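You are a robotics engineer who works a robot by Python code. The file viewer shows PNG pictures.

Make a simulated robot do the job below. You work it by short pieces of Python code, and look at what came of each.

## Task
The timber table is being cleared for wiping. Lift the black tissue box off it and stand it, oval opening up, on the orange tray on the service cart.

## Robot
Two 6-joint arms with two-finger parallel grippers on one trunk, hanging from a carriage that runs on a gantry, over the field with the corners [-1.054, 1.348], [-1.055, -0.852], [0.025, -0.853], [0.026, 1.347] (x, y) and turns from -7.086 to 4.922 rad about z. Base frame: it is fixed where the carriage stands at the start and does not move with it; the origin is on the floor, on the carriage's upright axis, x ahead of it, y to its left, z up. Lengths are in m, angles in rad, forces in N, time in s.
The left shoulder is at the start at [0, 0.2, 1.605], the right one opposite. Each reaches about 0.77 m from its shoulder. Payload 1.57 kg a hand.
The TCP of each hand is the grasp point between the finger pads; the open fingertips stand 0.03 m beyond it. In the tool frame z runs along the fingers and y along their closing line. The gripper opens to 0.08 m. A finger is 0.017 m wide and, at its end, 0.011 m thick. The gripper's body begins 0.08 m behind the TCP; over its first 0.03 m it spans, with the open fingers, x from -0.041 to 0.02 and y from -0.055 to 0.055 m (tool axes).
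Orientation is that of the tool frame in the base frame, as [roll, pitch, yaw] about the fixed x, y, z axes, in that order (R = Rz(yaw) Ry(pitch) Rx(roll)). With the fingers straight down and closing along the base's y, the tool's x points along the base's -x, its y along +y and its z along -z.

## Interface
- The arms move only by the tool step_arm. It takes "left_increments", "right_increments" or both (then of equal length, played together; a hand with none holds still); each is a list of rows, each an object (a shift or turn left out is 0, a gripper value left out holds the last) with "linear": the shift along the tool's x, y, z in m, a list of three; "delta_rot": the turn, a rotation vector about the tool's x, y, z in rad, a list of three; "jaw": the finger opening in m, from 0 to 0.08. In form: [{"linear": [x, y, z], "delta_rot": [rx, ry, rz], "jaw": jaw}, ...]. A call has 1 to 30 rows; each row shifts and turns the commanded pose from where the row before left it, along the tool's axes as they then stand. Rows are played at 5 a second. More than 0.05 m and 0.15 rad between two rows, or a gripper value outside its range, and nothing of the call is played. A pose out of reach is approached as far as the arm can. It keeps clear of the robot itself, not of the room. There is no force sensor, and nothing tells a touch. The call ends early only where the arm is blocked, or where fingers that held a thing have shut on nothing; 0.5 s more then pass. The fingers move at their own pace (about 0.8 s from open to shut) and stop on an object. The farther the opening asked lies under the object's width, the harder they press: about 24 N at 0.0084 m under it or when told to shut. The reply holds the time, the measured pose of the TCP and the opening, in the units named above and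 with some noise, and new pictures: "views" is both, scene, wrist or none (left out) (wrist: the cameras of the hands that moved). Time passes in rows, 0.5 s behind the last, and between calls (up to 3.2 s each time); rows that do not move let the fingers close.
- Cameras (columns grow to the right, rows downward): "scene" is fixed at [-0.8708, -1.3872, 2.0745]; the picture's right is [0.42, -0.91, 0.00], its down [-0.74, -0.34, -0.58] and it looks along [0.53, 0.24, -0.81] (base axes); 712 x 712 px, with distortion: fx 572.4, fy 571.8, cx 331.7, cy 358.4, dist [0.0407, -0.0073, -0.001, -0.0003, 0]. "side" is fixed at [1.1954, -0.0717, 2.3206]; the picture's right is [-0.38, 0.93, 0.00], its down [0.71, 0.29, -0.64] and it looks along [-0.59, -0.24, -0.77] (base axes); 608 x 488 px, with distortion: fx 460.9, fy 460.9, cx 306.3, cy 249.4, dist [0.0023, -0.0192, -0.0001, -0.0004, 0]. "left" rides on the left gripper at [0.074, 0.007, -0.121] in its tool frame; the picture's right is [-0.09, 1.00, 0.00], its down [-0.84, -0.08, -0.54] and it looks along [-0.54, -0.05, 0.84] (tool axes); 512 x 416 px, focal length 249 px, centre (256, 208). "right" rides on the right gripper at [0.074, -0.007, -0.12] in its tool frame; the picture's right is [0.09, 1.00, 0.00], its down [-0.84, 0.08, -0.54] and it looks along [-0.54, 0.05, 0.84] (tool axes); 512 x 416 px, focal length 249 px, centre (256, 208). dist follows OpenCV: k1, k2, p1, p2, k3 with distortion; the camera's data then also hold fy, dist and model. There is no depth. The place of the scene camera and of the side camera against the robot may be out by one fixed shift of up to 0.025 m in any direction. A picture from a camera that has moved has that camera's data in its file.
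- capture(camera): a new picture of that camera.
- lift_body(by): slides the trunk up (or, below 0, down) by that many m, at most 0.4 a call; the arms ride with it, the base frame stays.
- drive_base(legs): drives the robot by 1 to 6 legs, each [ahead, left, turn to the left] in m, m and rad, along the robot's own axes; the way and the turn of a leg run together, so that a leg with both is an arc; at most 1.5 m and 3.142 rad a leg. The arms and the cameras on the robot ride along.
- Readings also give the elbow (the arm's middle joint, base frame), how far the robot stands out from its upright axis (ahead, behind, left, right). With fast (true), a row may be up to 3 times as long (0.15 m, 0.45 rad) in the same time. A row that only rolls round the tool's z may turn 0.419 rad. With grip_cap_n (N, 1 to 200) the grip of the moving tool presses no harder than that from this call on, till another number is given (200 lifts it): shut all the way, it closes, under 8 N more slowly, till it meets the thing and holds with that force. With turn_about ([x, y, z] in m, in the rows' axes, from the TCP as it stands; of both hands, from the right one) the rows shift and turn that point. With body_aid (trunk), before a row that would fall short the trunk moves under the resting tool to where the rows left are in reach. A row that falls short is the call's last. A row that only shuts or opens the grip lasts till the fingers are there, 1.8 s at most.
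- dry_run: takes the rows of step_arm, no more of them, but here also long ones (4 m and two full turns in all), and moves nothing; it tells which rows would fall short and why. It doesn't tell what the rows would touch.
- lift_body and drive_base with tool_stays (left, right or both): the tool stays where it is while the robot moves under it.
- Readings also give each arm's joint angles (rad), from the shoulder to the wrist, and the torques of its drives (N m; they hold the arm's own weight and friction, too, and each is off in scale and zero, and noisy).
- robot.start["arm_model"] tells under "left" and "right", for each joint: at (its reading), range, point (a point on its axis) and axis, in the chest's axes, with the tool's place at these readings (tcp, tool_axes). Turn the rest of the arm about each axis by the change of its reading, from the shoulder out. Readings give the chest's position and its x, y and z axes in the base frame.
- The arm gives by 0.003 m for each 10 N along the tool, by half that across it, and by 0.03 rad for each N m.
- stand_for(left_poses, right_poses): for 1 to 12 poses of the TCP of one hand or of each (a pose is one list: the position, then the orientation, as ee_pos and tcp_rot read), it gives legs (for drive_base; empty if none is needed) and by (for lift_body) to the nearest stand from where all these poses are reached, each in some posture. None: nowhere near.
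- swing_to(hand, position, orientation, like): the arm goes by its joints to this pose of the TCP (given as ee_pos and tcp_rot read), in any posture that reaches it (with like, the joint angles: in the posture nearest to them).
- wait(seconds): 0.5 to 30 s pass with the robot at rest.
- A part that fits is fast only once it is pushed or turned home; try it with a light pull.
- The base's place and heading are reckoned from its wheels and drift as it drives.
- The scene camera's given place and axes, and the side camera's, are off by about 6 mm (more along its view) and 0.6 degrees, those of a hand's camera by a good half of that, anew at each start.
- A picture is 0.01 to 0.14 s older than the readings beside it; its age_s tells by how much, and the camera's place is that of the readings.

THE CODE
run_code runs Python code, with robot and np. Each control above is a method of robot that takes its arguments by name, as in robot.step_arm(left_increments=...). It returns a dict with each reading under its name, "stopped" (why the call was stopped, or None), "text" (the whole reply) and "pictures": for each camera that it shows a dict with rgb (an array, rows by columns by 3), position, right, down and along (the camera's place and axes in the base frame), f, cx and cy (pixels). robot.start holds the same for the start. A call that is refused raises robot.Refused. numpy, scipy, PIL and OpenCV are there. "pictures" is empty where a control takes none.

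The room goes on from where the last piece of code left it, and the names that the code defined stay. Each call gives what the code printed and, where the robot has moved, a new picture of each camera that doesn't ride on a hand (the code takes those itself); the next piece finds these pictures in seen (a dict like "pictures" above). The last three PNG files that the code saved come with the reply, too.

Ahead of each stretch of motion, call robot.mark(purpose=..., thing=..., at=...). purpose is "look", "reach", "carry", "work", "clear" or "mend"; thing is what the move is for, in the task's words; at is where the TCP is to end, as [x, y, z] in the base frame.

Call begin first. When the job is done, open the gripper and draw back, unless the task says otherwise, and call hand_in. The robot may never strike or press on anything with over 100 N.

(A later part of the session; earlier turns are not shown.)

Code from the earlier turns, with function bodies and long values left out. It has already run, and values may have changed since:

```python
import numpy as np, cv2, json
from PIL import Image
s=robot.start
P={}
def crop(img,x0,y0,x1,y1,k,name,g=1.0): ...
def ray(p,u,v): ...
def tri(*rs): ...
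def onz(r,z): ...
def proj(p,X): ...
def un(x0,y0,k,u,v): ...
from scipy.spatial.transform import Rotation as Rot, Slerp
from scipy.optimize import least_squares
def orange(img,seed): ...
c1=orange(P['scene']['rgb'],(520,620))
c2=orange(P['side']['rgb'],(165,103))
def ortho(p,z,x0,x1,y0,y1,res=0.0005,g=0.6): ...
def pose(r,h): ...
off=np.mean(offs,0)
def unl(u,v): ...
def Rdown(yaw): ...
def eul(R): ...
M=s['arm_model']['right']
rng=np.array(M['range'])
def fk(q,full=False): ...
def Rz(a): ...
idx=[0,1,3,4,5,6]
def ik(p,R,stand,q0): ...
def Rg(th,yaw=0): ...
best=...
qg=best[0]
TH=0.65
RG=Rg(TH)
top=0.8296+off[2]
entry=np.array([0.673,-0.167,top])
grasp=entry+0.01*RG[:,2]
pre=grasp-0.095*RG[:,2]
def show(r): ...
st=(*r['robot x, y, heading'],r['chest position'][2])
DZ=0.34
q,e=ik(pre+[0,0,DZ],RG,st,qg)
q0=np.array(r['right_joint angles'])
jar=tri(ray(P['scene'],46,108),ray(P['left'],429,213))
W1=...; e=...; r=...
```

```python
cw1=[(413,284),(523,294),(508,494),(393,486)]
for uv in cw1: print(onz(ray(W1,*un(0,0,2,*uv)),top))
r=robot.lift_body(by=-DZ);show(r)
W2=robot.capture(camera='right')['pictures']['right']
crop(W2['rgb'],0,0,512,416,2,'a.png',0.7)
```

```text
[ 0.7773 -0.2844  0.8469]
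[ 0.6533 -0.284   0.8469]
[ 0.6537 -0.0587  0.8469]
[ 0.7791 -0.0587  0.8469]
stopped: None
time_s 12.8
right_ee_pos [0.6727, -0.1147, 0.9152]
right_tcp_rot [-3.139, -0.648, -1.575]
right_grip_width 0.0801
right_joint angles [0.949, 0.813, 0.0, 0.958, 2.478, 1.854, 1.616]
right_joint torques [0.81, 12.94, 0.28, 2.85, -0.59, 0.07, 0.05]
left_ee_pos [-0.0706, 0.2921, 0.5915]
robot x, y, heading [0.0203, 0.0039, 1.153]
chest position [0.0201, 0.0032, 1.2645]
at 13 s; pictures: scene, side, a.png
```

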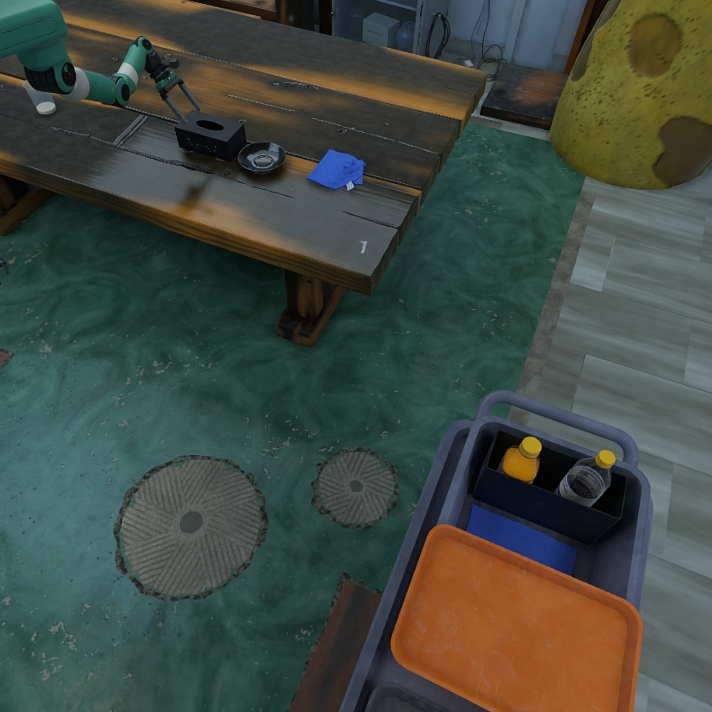

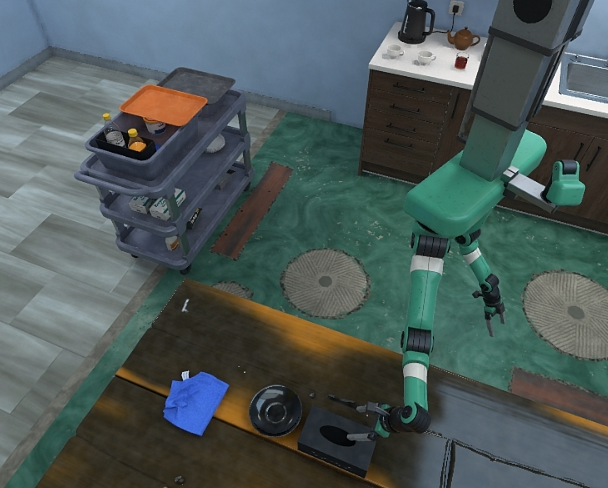

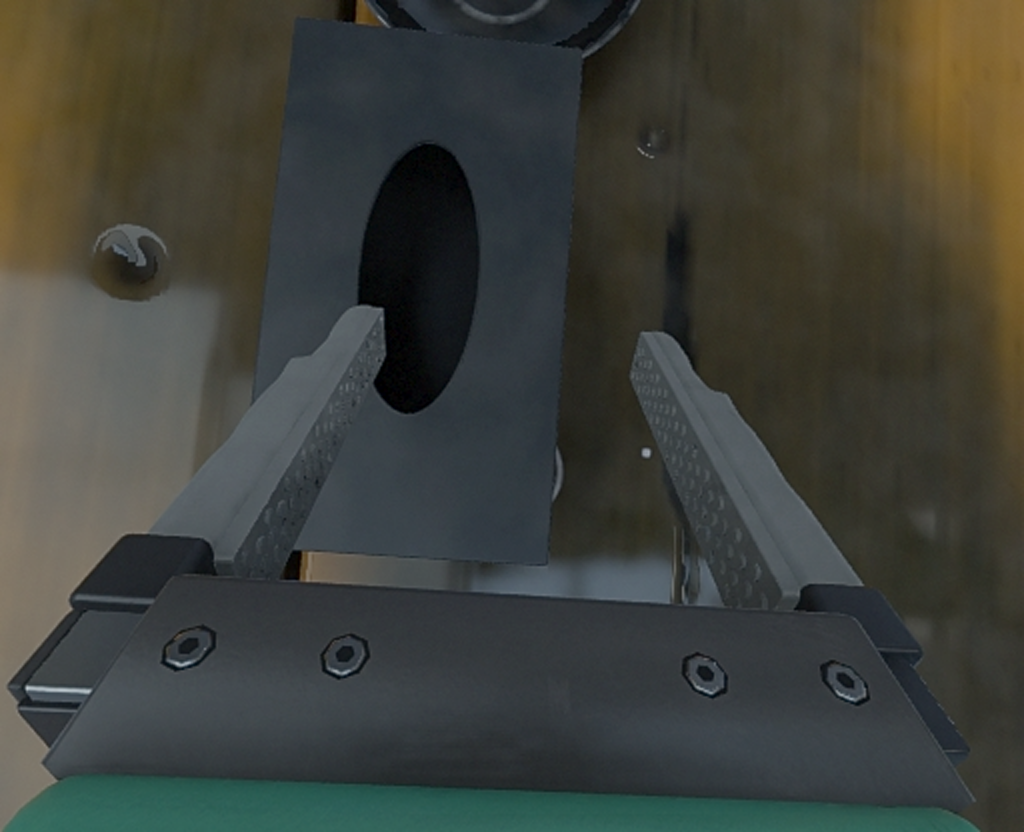

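```python
cw2=[(296,17),(583,48),(547,565)]
for a,b in zip(cw1,cw2): print(tri(ray(W1,*un(0,0,2,*a)),ray(W2,*un(0,0,2,*b))))
for z in(0.843,top,0.851):
    c=[onz(ray(W2,*un(0,0,2,*uv)),z) for uv in cw2+[(430,142),(409,413),(478,285),(359,275)]]
    print(np.array(c),np.linalg.norm(c[0]-c[1]),np.linalg.norm(c[2]-c[1]))
p,R=pose(r,'right')
for sg in(-1,1):
    for x in(.0085,-.0085): print(proj(W2,p+R@[x,sg*.04,.03])*2+.5)
crop(W2['rgb'],130,40,330,240,4,'a.png',0.35)
def rows_to(p0,R0,wps,step=0.03,astep=0.1):
    rows=[];p=np.array(p0);R=np.array(R0)
    for w in wps:
        p1,R1=np.array(w[0]),w[1];jaw=w[2] if len(w)>2 else None;sp=w[3] if len(w)>3 else step
        rv=Rot.from_matrix(R.T@R1).as_rotvec()
        n=int(max(1,np.ceil(np.linalg.norm(p1-p)/sp),np.ceil(np.linalg.norm(rv)/astep)))
        d=(p1-p)/n
        for i in range(n):
            row={'linear':(R.T@d).tolist(),'delta_rot':(rv/n).tolist()}
            if jaw is not None: row['jaw']=jaw
            rows.append(row);p=p+d;R=R@Rot.from_rotvec(rv/n).as_matrix()
    return rows
print(robot.dry_run(right_increments=rows_to(p,R,[(grasp,RG,0.064,0.015)]))['text'])
```

```text
(array([ 0.7768, -0.284 ,  0.8485]), [np.float64(0.00031518508352876105), np.float64(0.00031518508352870695)])
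(array([ 0.6519, -0.2823,  0.8512]), [np.float64(0.0015994425700867425), np.float64(0.0015994425700866792)])
(array([ 0.6544, -0.0607,  0.8694]), [np.float64(0.0005074688827938339), np.float64(0.0005074688827936046)])
[[ 0.7791 -0.289   0.843 ]
 [ 0.6492 -0.2893  0.843 ]
 [ 0.6503 -0.0554  0.843 ]
 [ 0.7149 -0.2369  0.843 ]
 [ 0.7137 -0.1154  0.843 ]
 [ 0.6887 -0.1738  0.843 ]
 [ 0.7403 -0.1737  0.843 ]] 0.12992173205351867 0.2339176552526744
[[ 0.7773 -0.2856  0.8469]
 [ 0.6497 -0.2859  0.8469]
 [ 0.6509 -0.0562  0.8469]
 [ 0.7143 -0.2345  0.8469]
 [ 0.7131 -0.1152  0.8469]
 [ 0.6885 -0.1725  0.8469]
 [ 0.7392 -0.1723  0.8469]] 0.12756086388481178 0.22966702883586265
[[ 0.7753 -0.2819  0.851 ]
 [ 0.6503 -0.2823  0.851 ]
 [ 0.6514 -0.0571  0.851 ]
 [ 0.7136 -0.2318  0.851 ]
 [ 0.7124 -0.1149  0.851 ]
 [ 0.6883 -0.1711  0.851 ]
 [ 0.738  -0.1709  0.851 ]] 0.12506030148088934 0.22516488985500652
[[393.0817 325.6697]]
[[394.9796 372.1039]]
[[635.9831 346.5002]]
[[625.0373 390.8072]]
every row is in reach
at 13 s; pictures: scene, side, a.png
```

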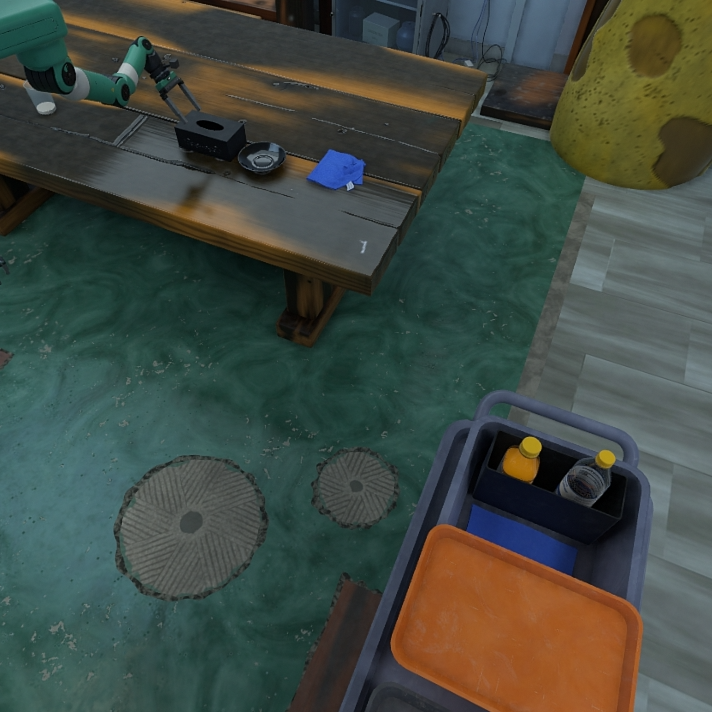

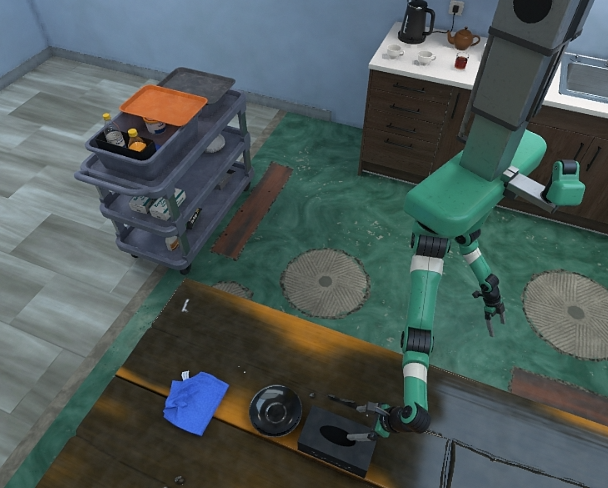

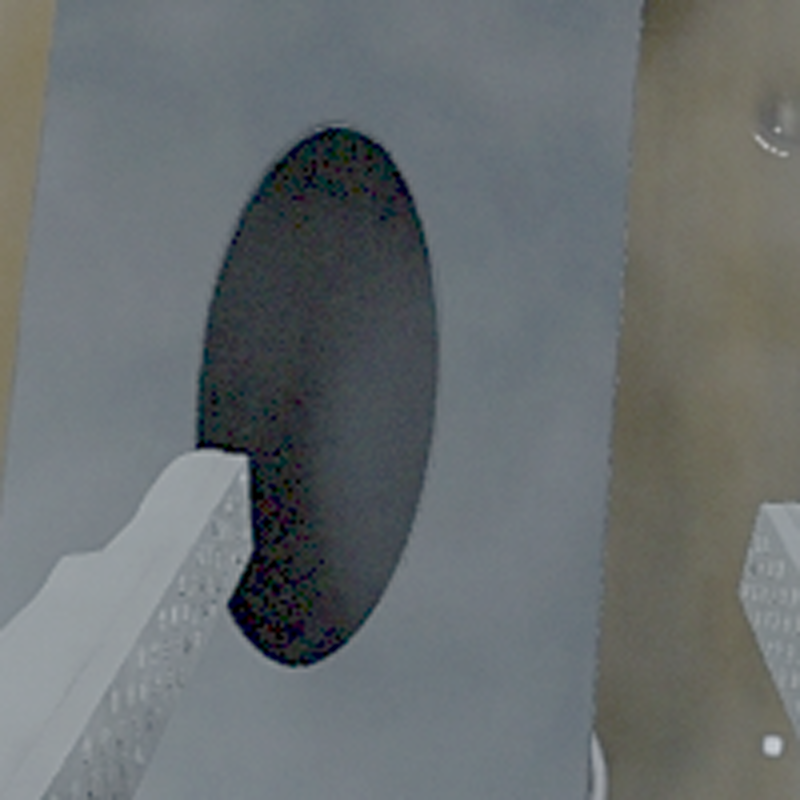

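```python
top=0.850
grasp=np.array([0.670,-0.168,top])+0.012*RG[:,2]
robot.mark(purpose='reach',thing='black tissue box',at=grasp.tolist())
rows=rows_to(p,R,[(grasp-0.055*RG[:,2],RG,0.066,0.02),(grasp,RG,0.066,0.012)])
r=robot.step_arm(right_increments=rows,views='wrist');show(r)
W3=r['pictures']['right'];crop(W3['rgb'],0,0,512,416,2,'a.png',0.7);print(grasp)
```

```text
stopped: None
time_s 15.2
right_ee_pos [0.6704, -0.1754, 0.8394]
right_tcp_rot [3.135, -0.653, -1.56]
right_grip_width 0.0659
right_joint angles [1.075, 0.785, 0.0, 0.691, 2.492, 1.546, 1.684]
right_joint torques [0.92, 13.36, 0.38, 2.89, -0.64, 0.12, 0.04]
left_ee_pos [-0.0705, 0.2922, 0.591]
robot x, y, heading [0.0203, 0.0039, 1.153]
chest position [0.0201, 0.0032, 1.2644]
[ 0.67   -0.1753  0.8404]
at 15 s; pictures: scene, side, a.png
```

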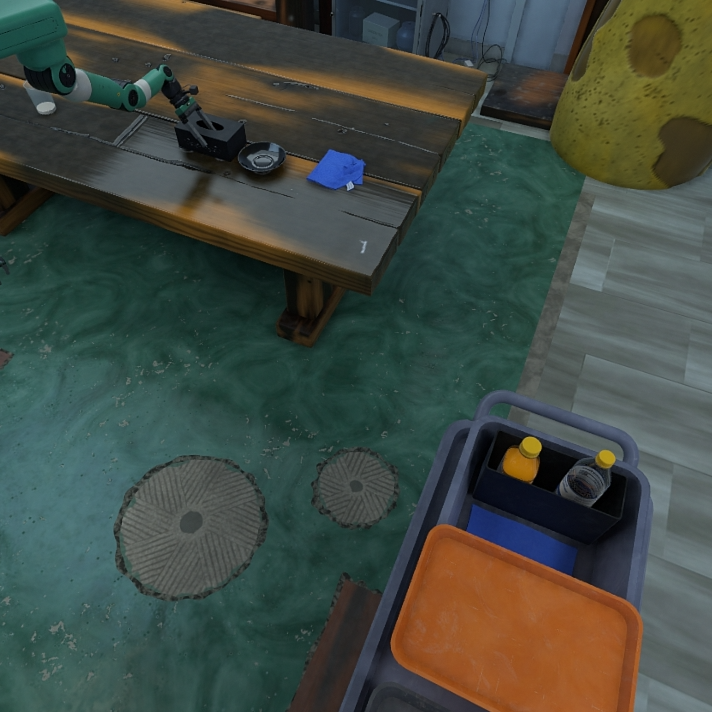

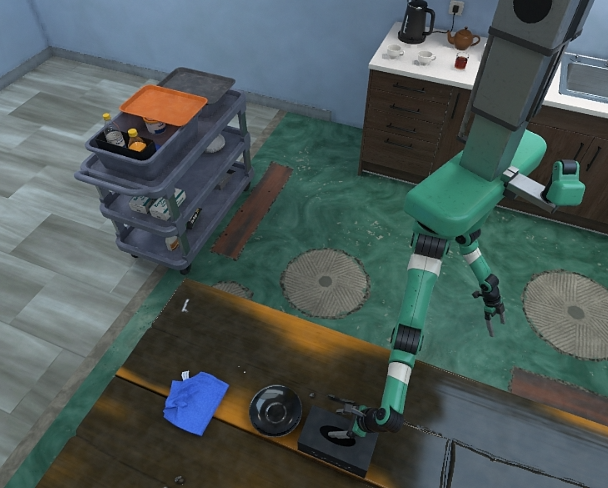

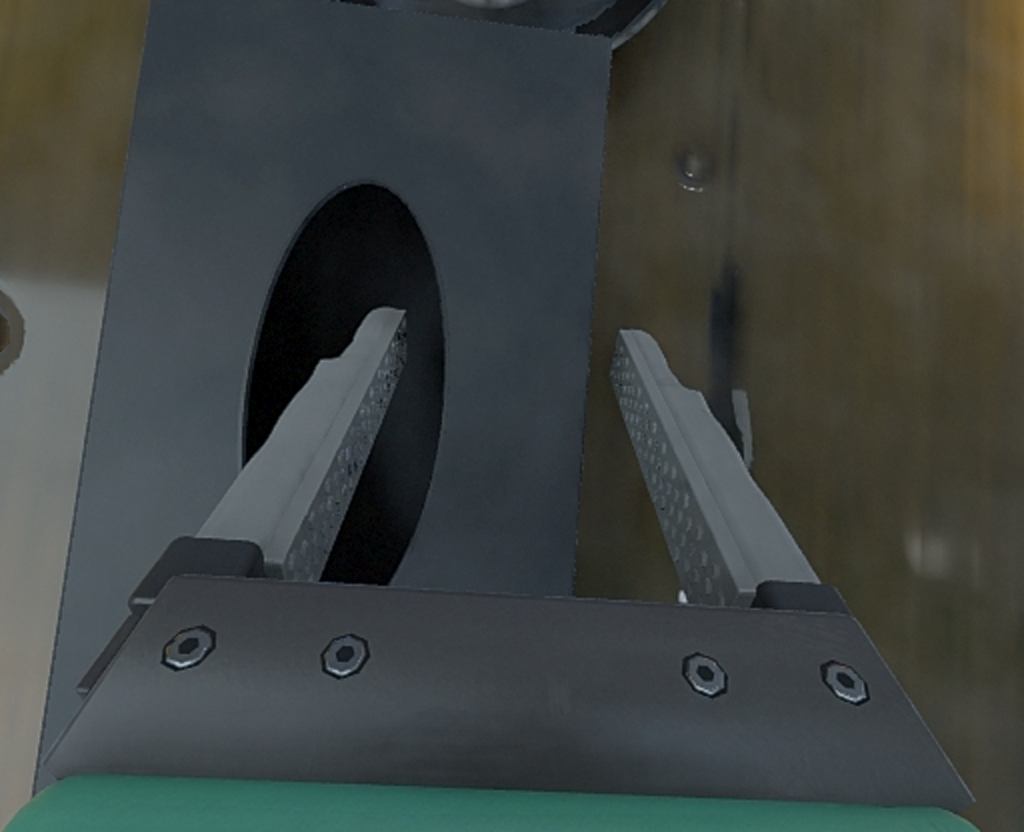

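```python
for uv in[(612,36),(362,180),(445,375),(573,596)]: print(onz(ray(W3,*un(0,0,2,*uv)),top))
r=robot.step_arm(right_increments=[{'jaw':0.0}],views='wrist');show(r)
rg=r
W4=r['pictures']['right'];crop(W4['rgb'],0,0,512,416,2,'a.png',0.7)
```

```text
[ 0.6506 -0.2838  0.85  ]
[ 0.7159 -0.2333  0.85  ]
[ 0.689  -0.1824  0.85  ]
[ 0.651  -0.1277  0.85  ]
stopped: None
time_s 16.0
right_ee_pos [0.6706, -0.1754, 0.8393]
right_tcp_rot [3.133, -0.653, -1.56]
right_grip_width 0.0384
right_joint angles [1.075, 0.787, 0.0, 0.684, 2.491, 1.543, 1.686]
right_joint torques [0.86, 12.73, 0.4, 3.4, -0.7, 0.18, -0.05]
left_ee_pos [-0.0706, 0.2922, 0.591]
robot x, y, heading [0.0203, 0.0039, 1.153]
chest position [0.02, 0.0032, 1.2644]
at 16 s; pictures: scene, side, a.png
```

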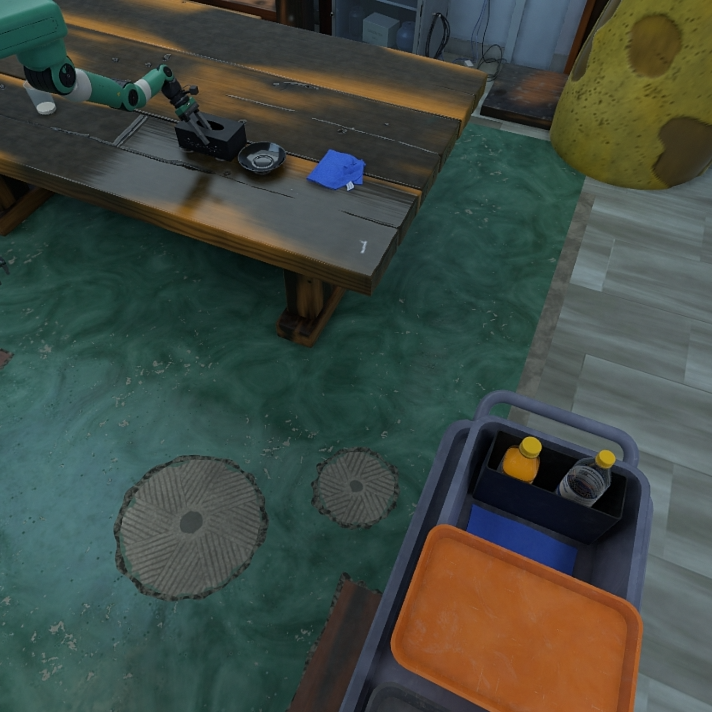

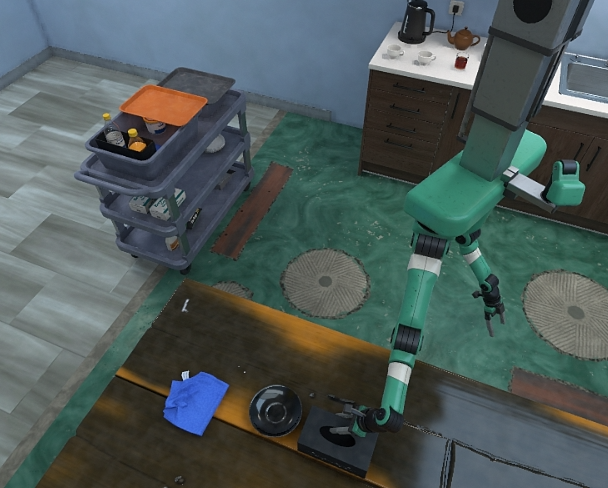

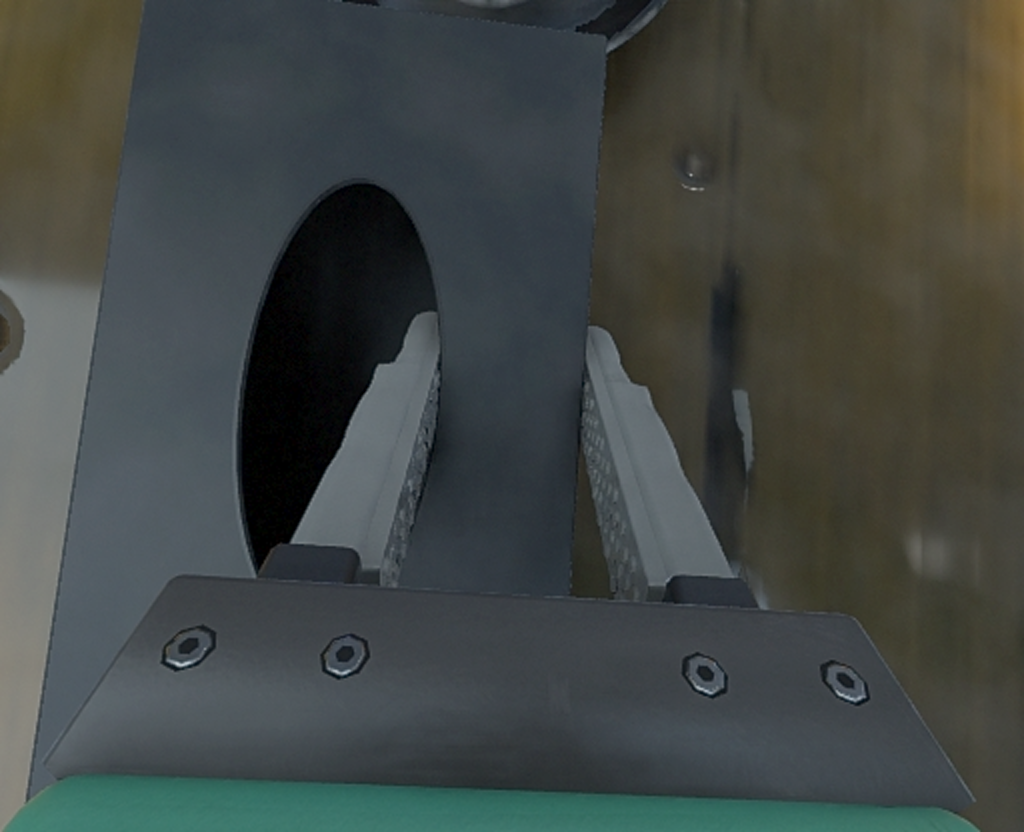

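```python
for z in [0.905,0.91,0.915,0.92]:
    a=np.array([onz(ray(P['scene'],*p_),z)[:2] for p_ in c1[::3]],np.float32)
    b=np.array([onz(ray(P['side'],*p_),z)[:2] for p_ in c2],np.float32)
    print(z,np.round(np.hstack(cv2.minAreaRect(a)),3),np.round(np.hstack(cv2.minAreaRect(b)),3))
place=np.array([-0.582,-1.612,0.988])
for bx in(-0.80,-0.82):
  for zc in(1.39,1.405,1.42):
    for z in(0.975,1.06): print(bx,zc,z,*ik([*place[:2],z],RG,(bx,-0.846,0,zc),[1.1,.8,0,.8,2.7,1,.5]))
robot.mark(purpose='carry',thing='black tissue box',at=place.tolist())
r=robot.lift_body(by=0.125);show(r)
W5=robot.capture(camera='right')['pictures']['right'];crop(W5['rgb'],0,0,512,416,2,'a.png',0.7)
S=robot.capture(camera='scene')['pictures']['scene'];crop(S['rgb'],130,40,300,190,6,'b.png',0.6)
```

```text
0.905 [-0.536 -1.611  0.286  0.418  0.49 ] [-0.534 -1.622  0.416  0.32  89.863]
0.91 [-0.537 -1.61   0.285  0.416  0.49 ] [-0.528 -1.616  0.414  0.318 89.863]
0.915 [-0.539 -1.609  0.283  0.414  0.49 ] [-0.522 -1.611  0.413  0.317 89.863]
0.92 [-0.54  -1.608  0.282  0.412  0.49 ] [-0.516 -1.605  0.411  0.316 89.863]
-0.8 1.39 0.975 [1.102  0.8821 0.     0.5343 2.7708 0.8554 0.633 ] 0.0
-0.8 1.39 1.06 [1.102  0.8324 0.     0.9989 2.8491 1.2486 0.4784] 0.0
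-0.8 1.405 0.975 [1.1023 0.9809 0.     0.2508 2.6955 0.684  0.7376] 0.0013
-0.8 1.405 1.06 [1.102  0.8257 0.     0.9493 2.8431 1.1946 0.4959] 0.0
-0.8 1.42 0.975 [1.104  0.9544 0.     0.2508 2.6837 0.6518 0.7527] 0.0079
-0.8 1.42 1.06 [1.102  0.823  0.     0.8914 2.8354 1.1369 0.5155] 0.0
-0.82 1.39 0.975 [1.0664 1.0127 0.     0.2508 2.6875 0.7253 0.7633] 0.0028
-0.82 1.39 1.06 [1.0657 0.88   0.     0.901  2.8233 1.2111 0.5302] 0.0
-0.82 1.405 0.975 [1.068  0.986  0.     0.2508 2.6763 0.6932 0.7782] 0.009
-0.82 1.405 1.06 [1.0657 0.8767 0.     0.8446 2.8156 1.1545 0.5506] 0.0
-0.82 1.42 0.975 [1.0697 0.96   0.     0.2509 2.6649 0.662  0.7932] 0.0155
-0.82 1.42 1.06 [1.0657 0.8788 0.     0.777  2.8054 1.0926 0.5742] 0.0
stopped: None
time_s 18.2
right_ee_pos [0.6686, -0.1764, 0.9644]
right_tcp_rot [3.133, -0.651, -1.558]
right_grip_width 0.0384
right_joint angles [1.075, 0.787, 0.0, 0.688, 2.494, 1.543, 1.684]
right_joint torques [0.7, 14.84, 0.38, 4.01, -0.99, 0.2, 0.06]
left_ee_pos [-0.0693, 0.2935, 0.7175]
robot x, y, heading [0.0203, 0.0039, 1.153]
chest position [0.0209, 0.0022, 1.3903]
at 18 s; pictures: scene, side, a.png, b.png
```

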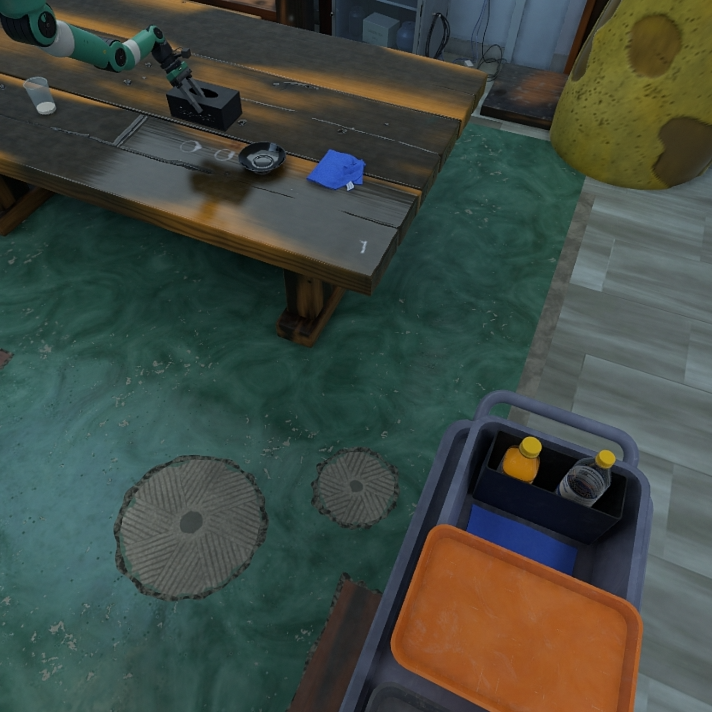

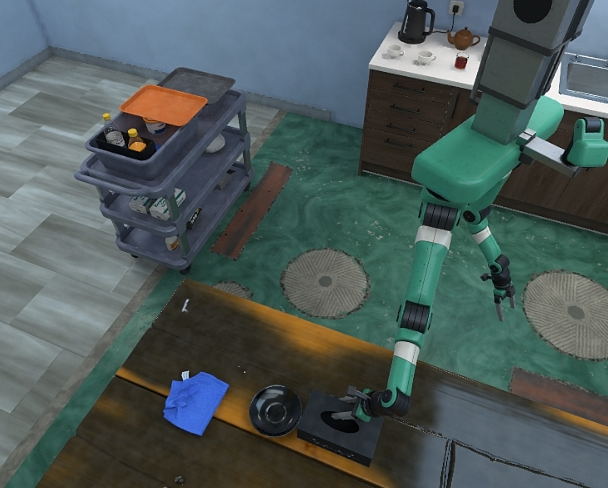

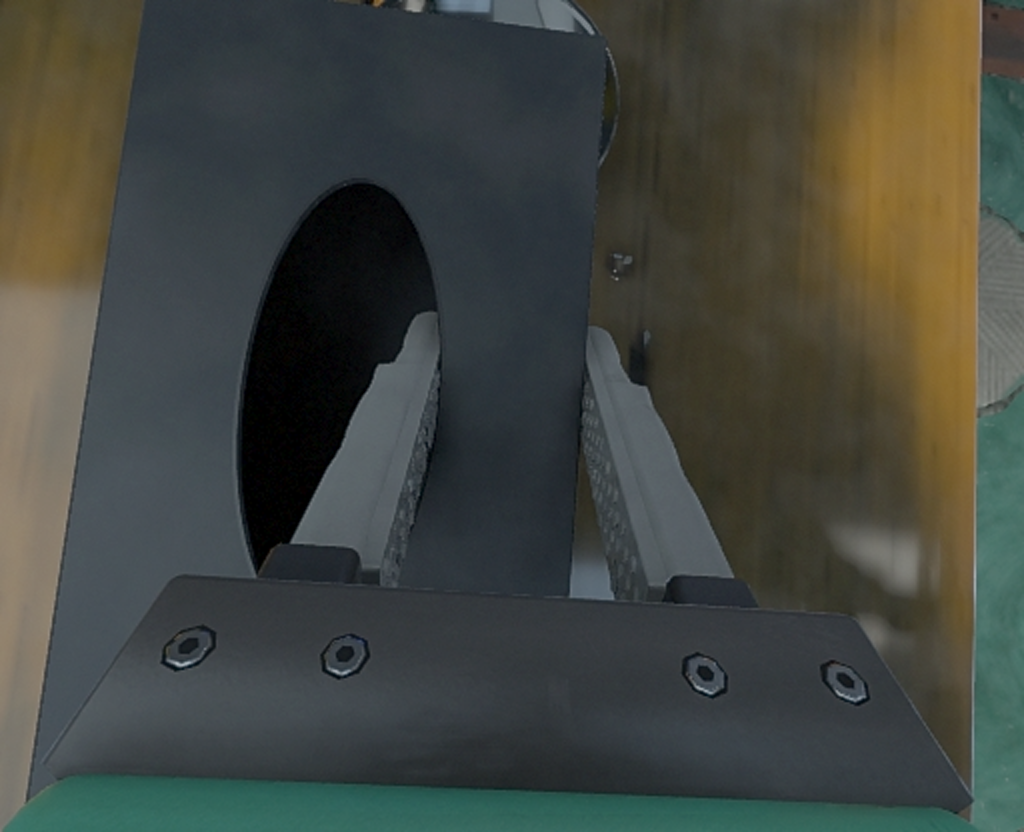

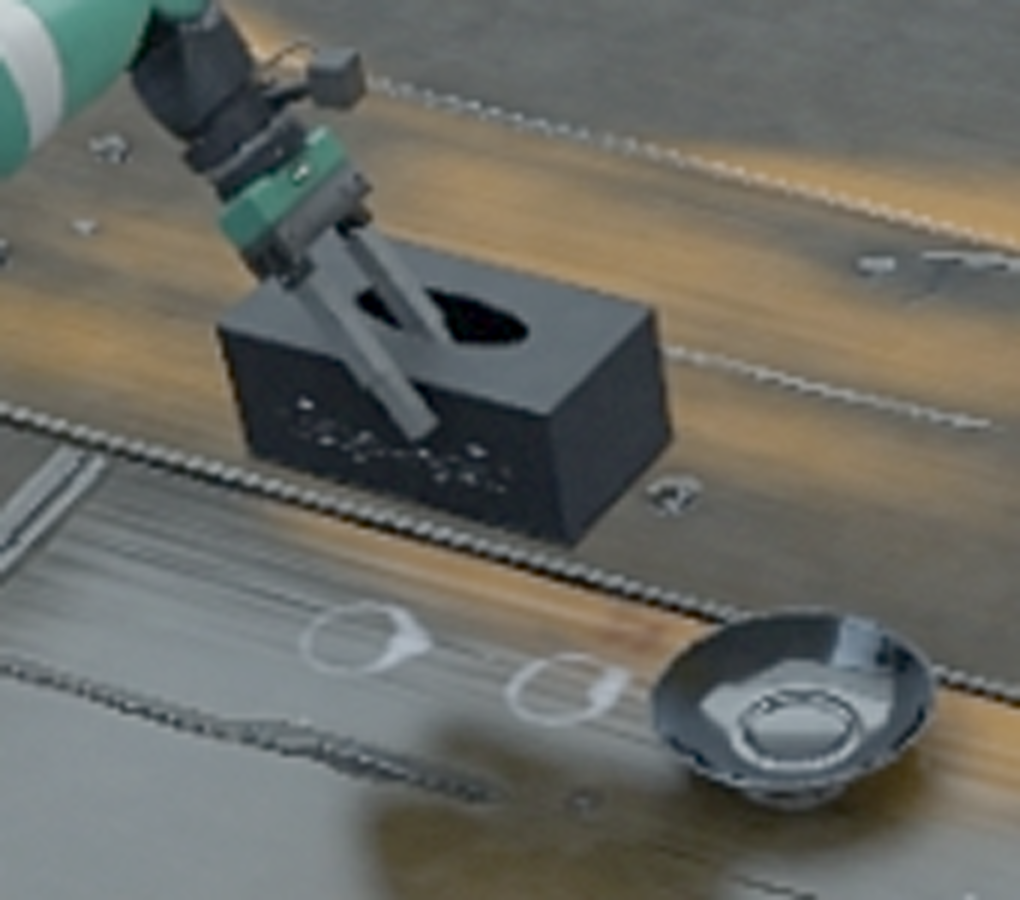

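```python
goal=np.array([-0.80,-0.844,0.0])
bx,by,h=r['robot x, y, heading']
hover=np.array([-0.582,-1.608,1.06])
pt=Rz(h)@(hover-[goal[0],goal[1],0])+[bx,by,0];Rt=Rz(h)@RG
p,R=pose(r,'right')
rows=rows_to(p,RG,[(pt,Rt)],step=0.03,astep=0.1)
d=robot.dry_run(right_increments=rows)['text'];print(pt,len(rows),d)
def leg(a,b):
    th=b[2]-a[2];dd=(Rz(a[2]).T@[b[0]-a[0],b[1]-a[1],0])[:2]
    if abs(th)>1e-6:
        V=np.array([[np.sin(th),-(1-np.cos(th))],[1-np.cos(th),np.sin(th)]])/th;dd=np.linalg.solve(V,dd)
    return [float(dd[0]),float(dd[1]),float(th)]
mid=np.array([-0.60,-0.50,0.0])
legs=[leg((bx,by,h),mid),leg(mid,goal)];print(legs)
c=np.array([bx,by,h]);relb=hover+[0.044,0,0]-[goal[0],goal[1],0]
for L in legs:
    for i in range(100):
        c=c+Rz(c[2]+L[2]/200)@np.array(L)/100
        if i%20==19: print(c,'box',(Rz(c[2])@relb)[:2]+c[:2],'left',(Rz(c[2])@[.25,.2,0])[:2]+c[:2])
if 'every row' in d:
    r=robot.step_arm(right_increments=rows,views='wrist');show(r)
    crop(r['pictures']['right']['rgb'],0,0,512,416,2,'a.png',0.7)
```

```text
[ 0.807  -0.1068  1.06  ] 12 every row is in reach
[[-0.8405065289831165, -0.08919556908688131, -1.153], [-0.20000000000000007, -0.344, 0.0]]
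[-0.0496 -0.1496  0.9224] box [ 0.7176 -0.4022] left [-0.058   0.1704]
[-0.1528 -0.2831  0.6918] box [ 0.5364 -0.7043] left [-0.0878  0.0304]
[-0.2837 -0.3894  0.4612] box [ 0.2909 -0.957 ] left [-0.1488 -0.0991]
[-0.4354 -0.463   0.2306] box [-0.0057 -1.1469] left [-0.2378 -0.2112]
[-0.6 -0.5 -0. ] box [-0.338 -1.264] left [-0.35 -0.3 ]
[-0.64   -0.5688 -0.    ] box [-0.378  -1.3328] left [-0.39   -0.3688]
[-0.68   -0.6376 -0.    ] box [-0.418  -1.4016] left [-0.43   -0.4376]
[-0.72   -0.7064 -0.    ] box [-0.458  -1.4704] left [-0.47   -0.5064]
[-0.76   -0.7752 -0.    ] box [-0.498  -1.5392] left [-0.51   -0.5752]
[-0.8   -0.844 -0.   ] box [-0.538 -1.608] left [-0.55  -0.644]
stopped: None
time_s 21.4
right_ee_pos [0.808, -0.1062, 1.0591]
right_tcp_rot [3.136, -0.652, -0.415]
right_grip_width 0.0384
right_joint angles [1.098, 0.826, 0.0, 1.009, 2.84, 1.253, 0.485]
right_joint torques [1.35, 16.14, 0.27, 4.63, -0.36, -0.53, 0.03]
left_ee_pos [-0.0695, 0.2934, 0.7178]
robot x, y, heading [0.0203, 0.0039, 1.153]
chest position [0.0208, 0.0021, 1.3903]
at 21 s; pictures: scene, side, a.png
```

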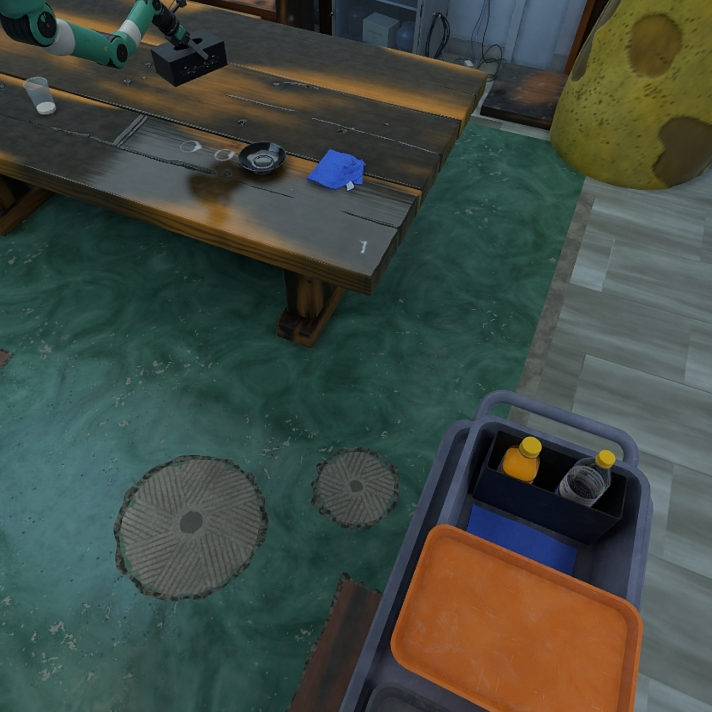

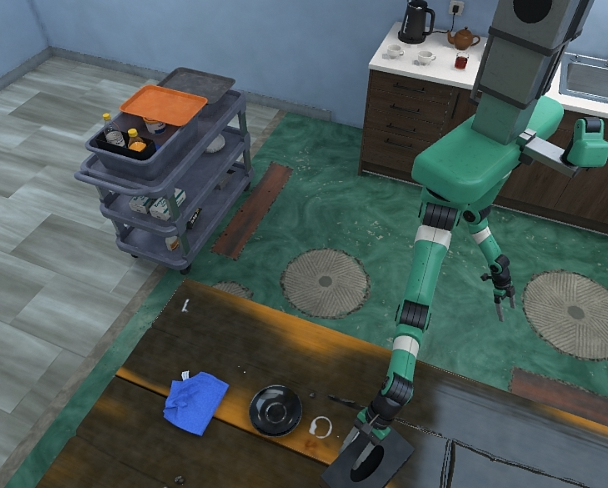

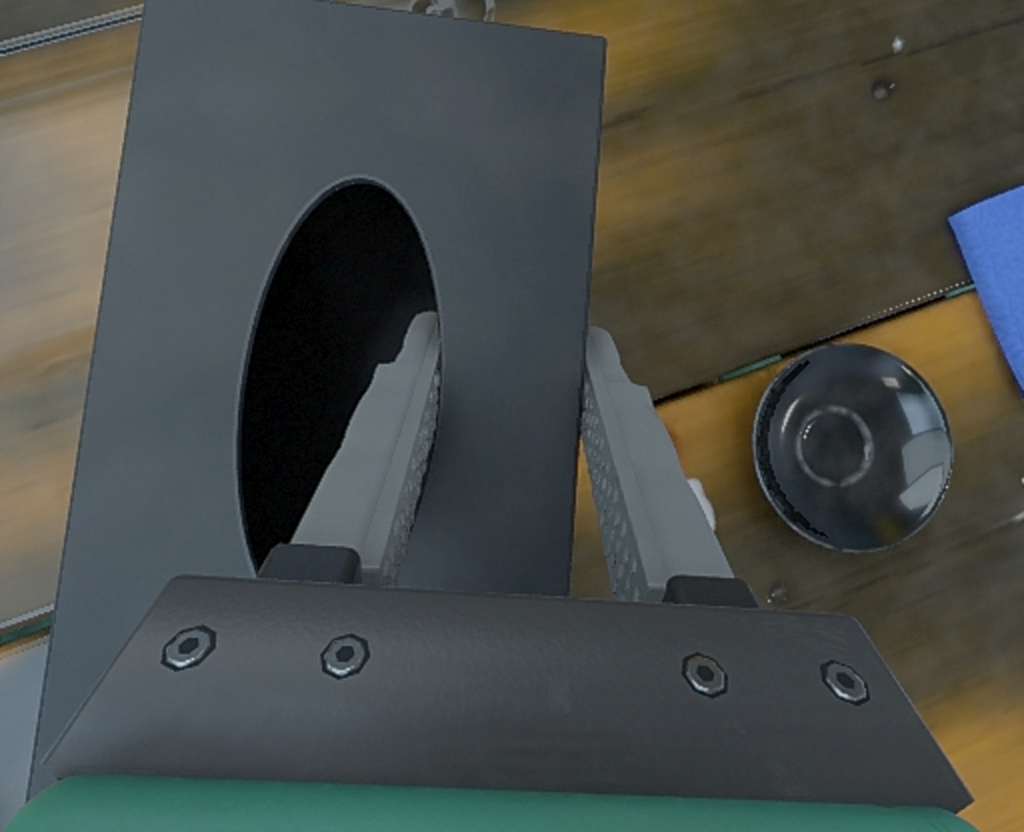

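```python
r=robot.drive_base(legs=legs);show(r)
W6=robot.capture(camera='right')['pictures']['right'];crop(W6['rgb'],0,0,512,416,2,'a.png',0.7)
S6=robot.capture(camera='scene')['pictures']['scene'];crop(S6['rgb'],340,380,712,712,3,'b.png',0.7)
D6=robot.capture(camera='side')['pictures']['side'];crop(D6['rgb'],100,35,250,145,7,'c.png',0.7)
```

```text
stopped: None
time_s 28.1
right_ee_pos [-0.5718, -1.6155, 1.0596]
right_tcp_rot [3.136, -0.65, -1.569]
right_grip_width 0.0384
right_joint angles [1.098, 0.827, 0.0, 1.007, 2.841, 1.255, 0.483]
right_joint torques [0.98, 16.16, 0.32, 4.47, -0.28, -0.56, 0.05]
left_ee_pos [-0.5633, -0.6509, 0.7161]
robot x, y, heading [-0.7916, -0.8531, 0.007]
chest position [-0.7924, -0.8519, 1.3892]
at 28 s; pictures: scene, side, a.png, b.png, c.png
```

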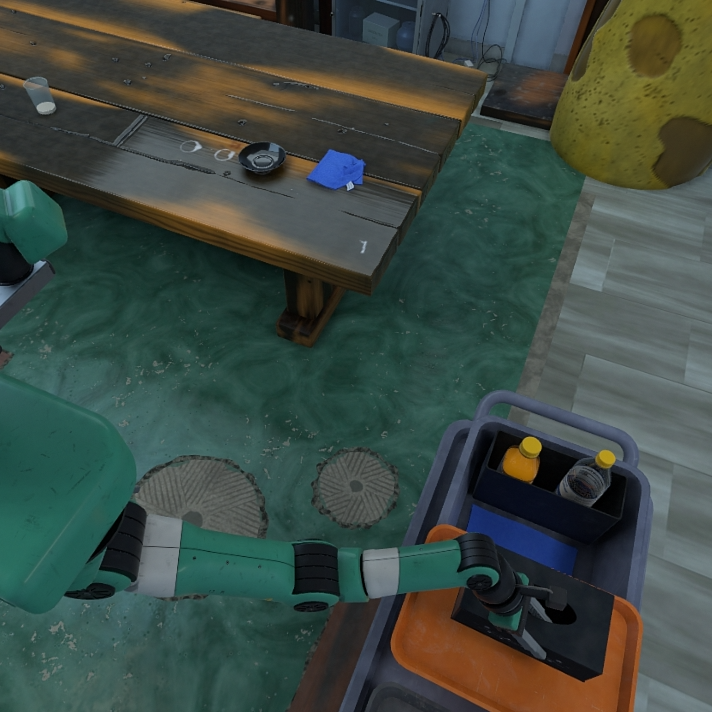

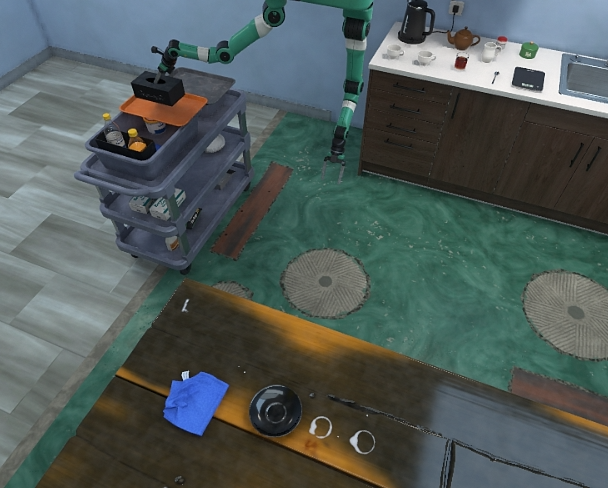

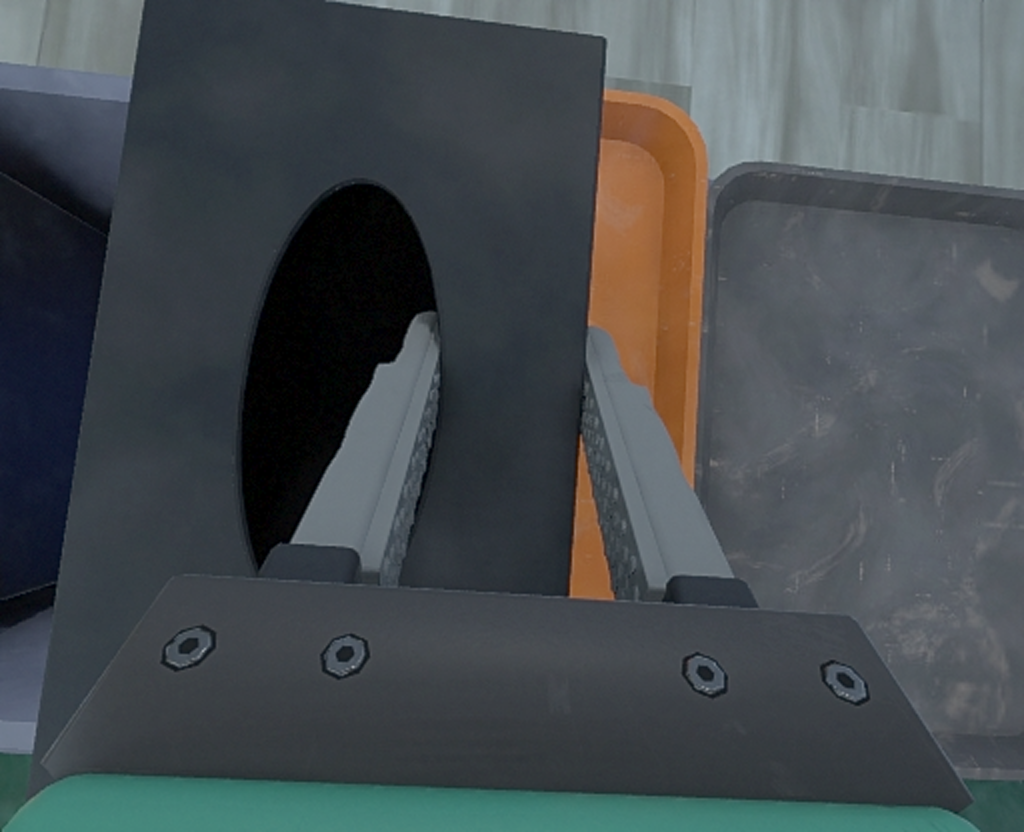

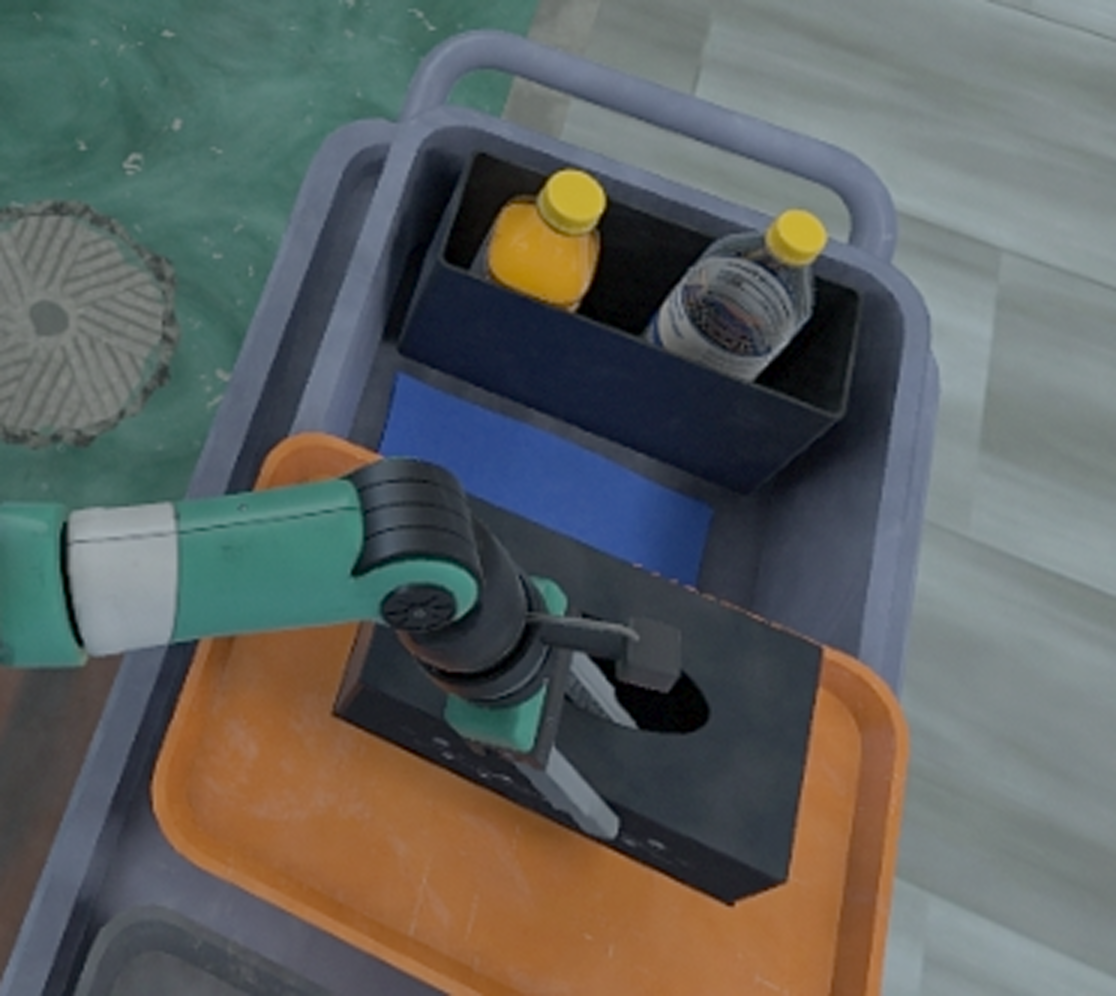

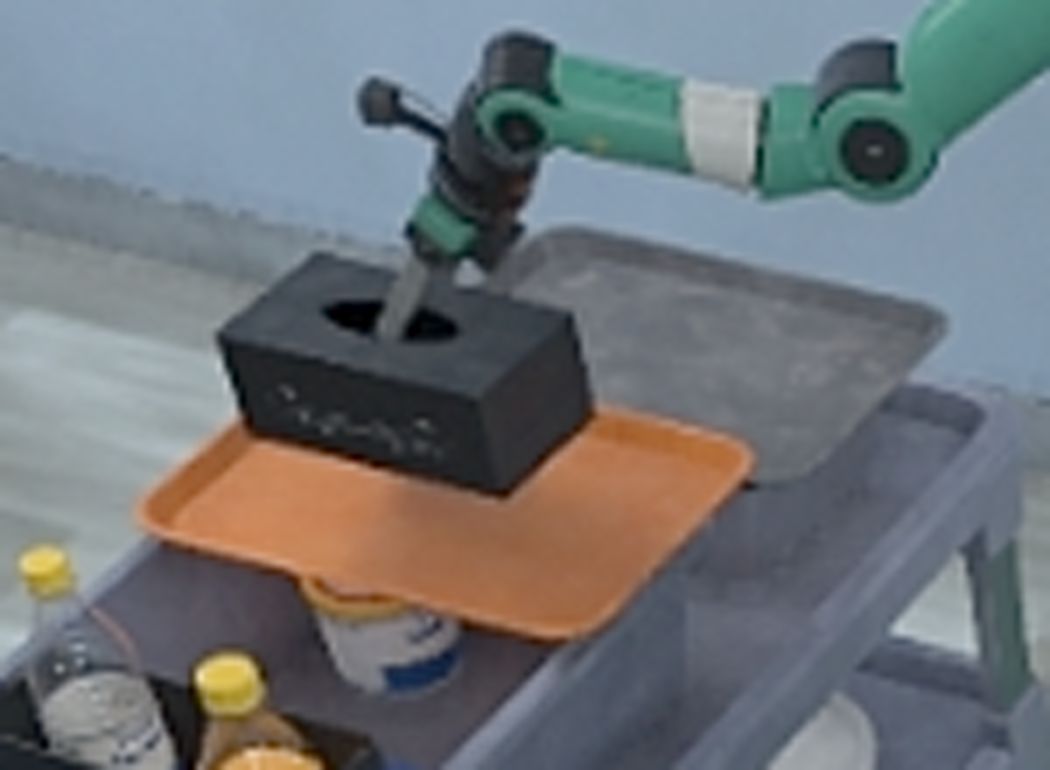

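```python
pairs={'+x-y':((824,647),(218,332)),'-x-y':((787,880),(316,254)),'-x+y':((360,681),(573,312)),'b-x+y':((333,713),(596,413))}
for k,(a,b) in pairs.items():
    print(k,*tri(ray(S6,*un(340,380,3,*a)),ray(D6,*un(100,35,7,*b))))
Dm=np.mean([robot.capture(camera='side')['pictures']['side']['rgb'] for _ in range(3)],0)
def enh(img,x0,y0,x1,y1,k,name,lo,hi):
    a=cv2.resize(img[y0:y1,x0:x1].astype(np.float32),None,fx=k,fy=k,interpolation=cv2.INTER_CUBIC)
    Image.fromarray(np.clip((a-lo)/(np.array(hi)-lo)*255,0,255).astype(np.uint8)).save(name)
enh(P['side']['rgb'],115,78,215,133,11,'a.png',np.array([110,60,20]),[240,150,120])
enh(P['scene']['rgb'],380,512,660,712,4,'b.png',np.array([100,50,10]),[190,120,90])
for z,uvs in((0.933,[(708,170),(696,480),(615,89)]),(0.913,[(664,190),(654,400),(610,140)])):
    for uv in uvs: print(onz(ray(W6,*un(0,0,2,*uv)),z))
```

```text
+x-y [-0.4579 -1.713   1.0636] [np.float64(0.0004958910375071406), np.float64(0.0004958910375069121)]
-x-y [-0.5808 -1.7144  1.0603] [np.float64(0.0011227664012440207), np.float64(0.0011227664012438592)]
-x+y [-0.5821 -1.4892  1.0615] [np.float64(0.0022611807494020307), np.float64(0.0022611807494021443)]
b-x+y [-0.5822 -1.4884  0.9793] [np.float64(0.002668681836228065), np.float64(0.0026686818362285035)]
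[-0.6803 -1.7733  0.933 ]
[-0.6812 -1.5961  0.933 ]
[-0.6236 -1.8159  0.933 ]
[-0.6621 -1.7704  0.913 ]
[-0.6625 -1.6409  0.913 ]
[-0.6269 -1.7986  0.913 ]
at 28 s; pictures: a.png, b.png
```

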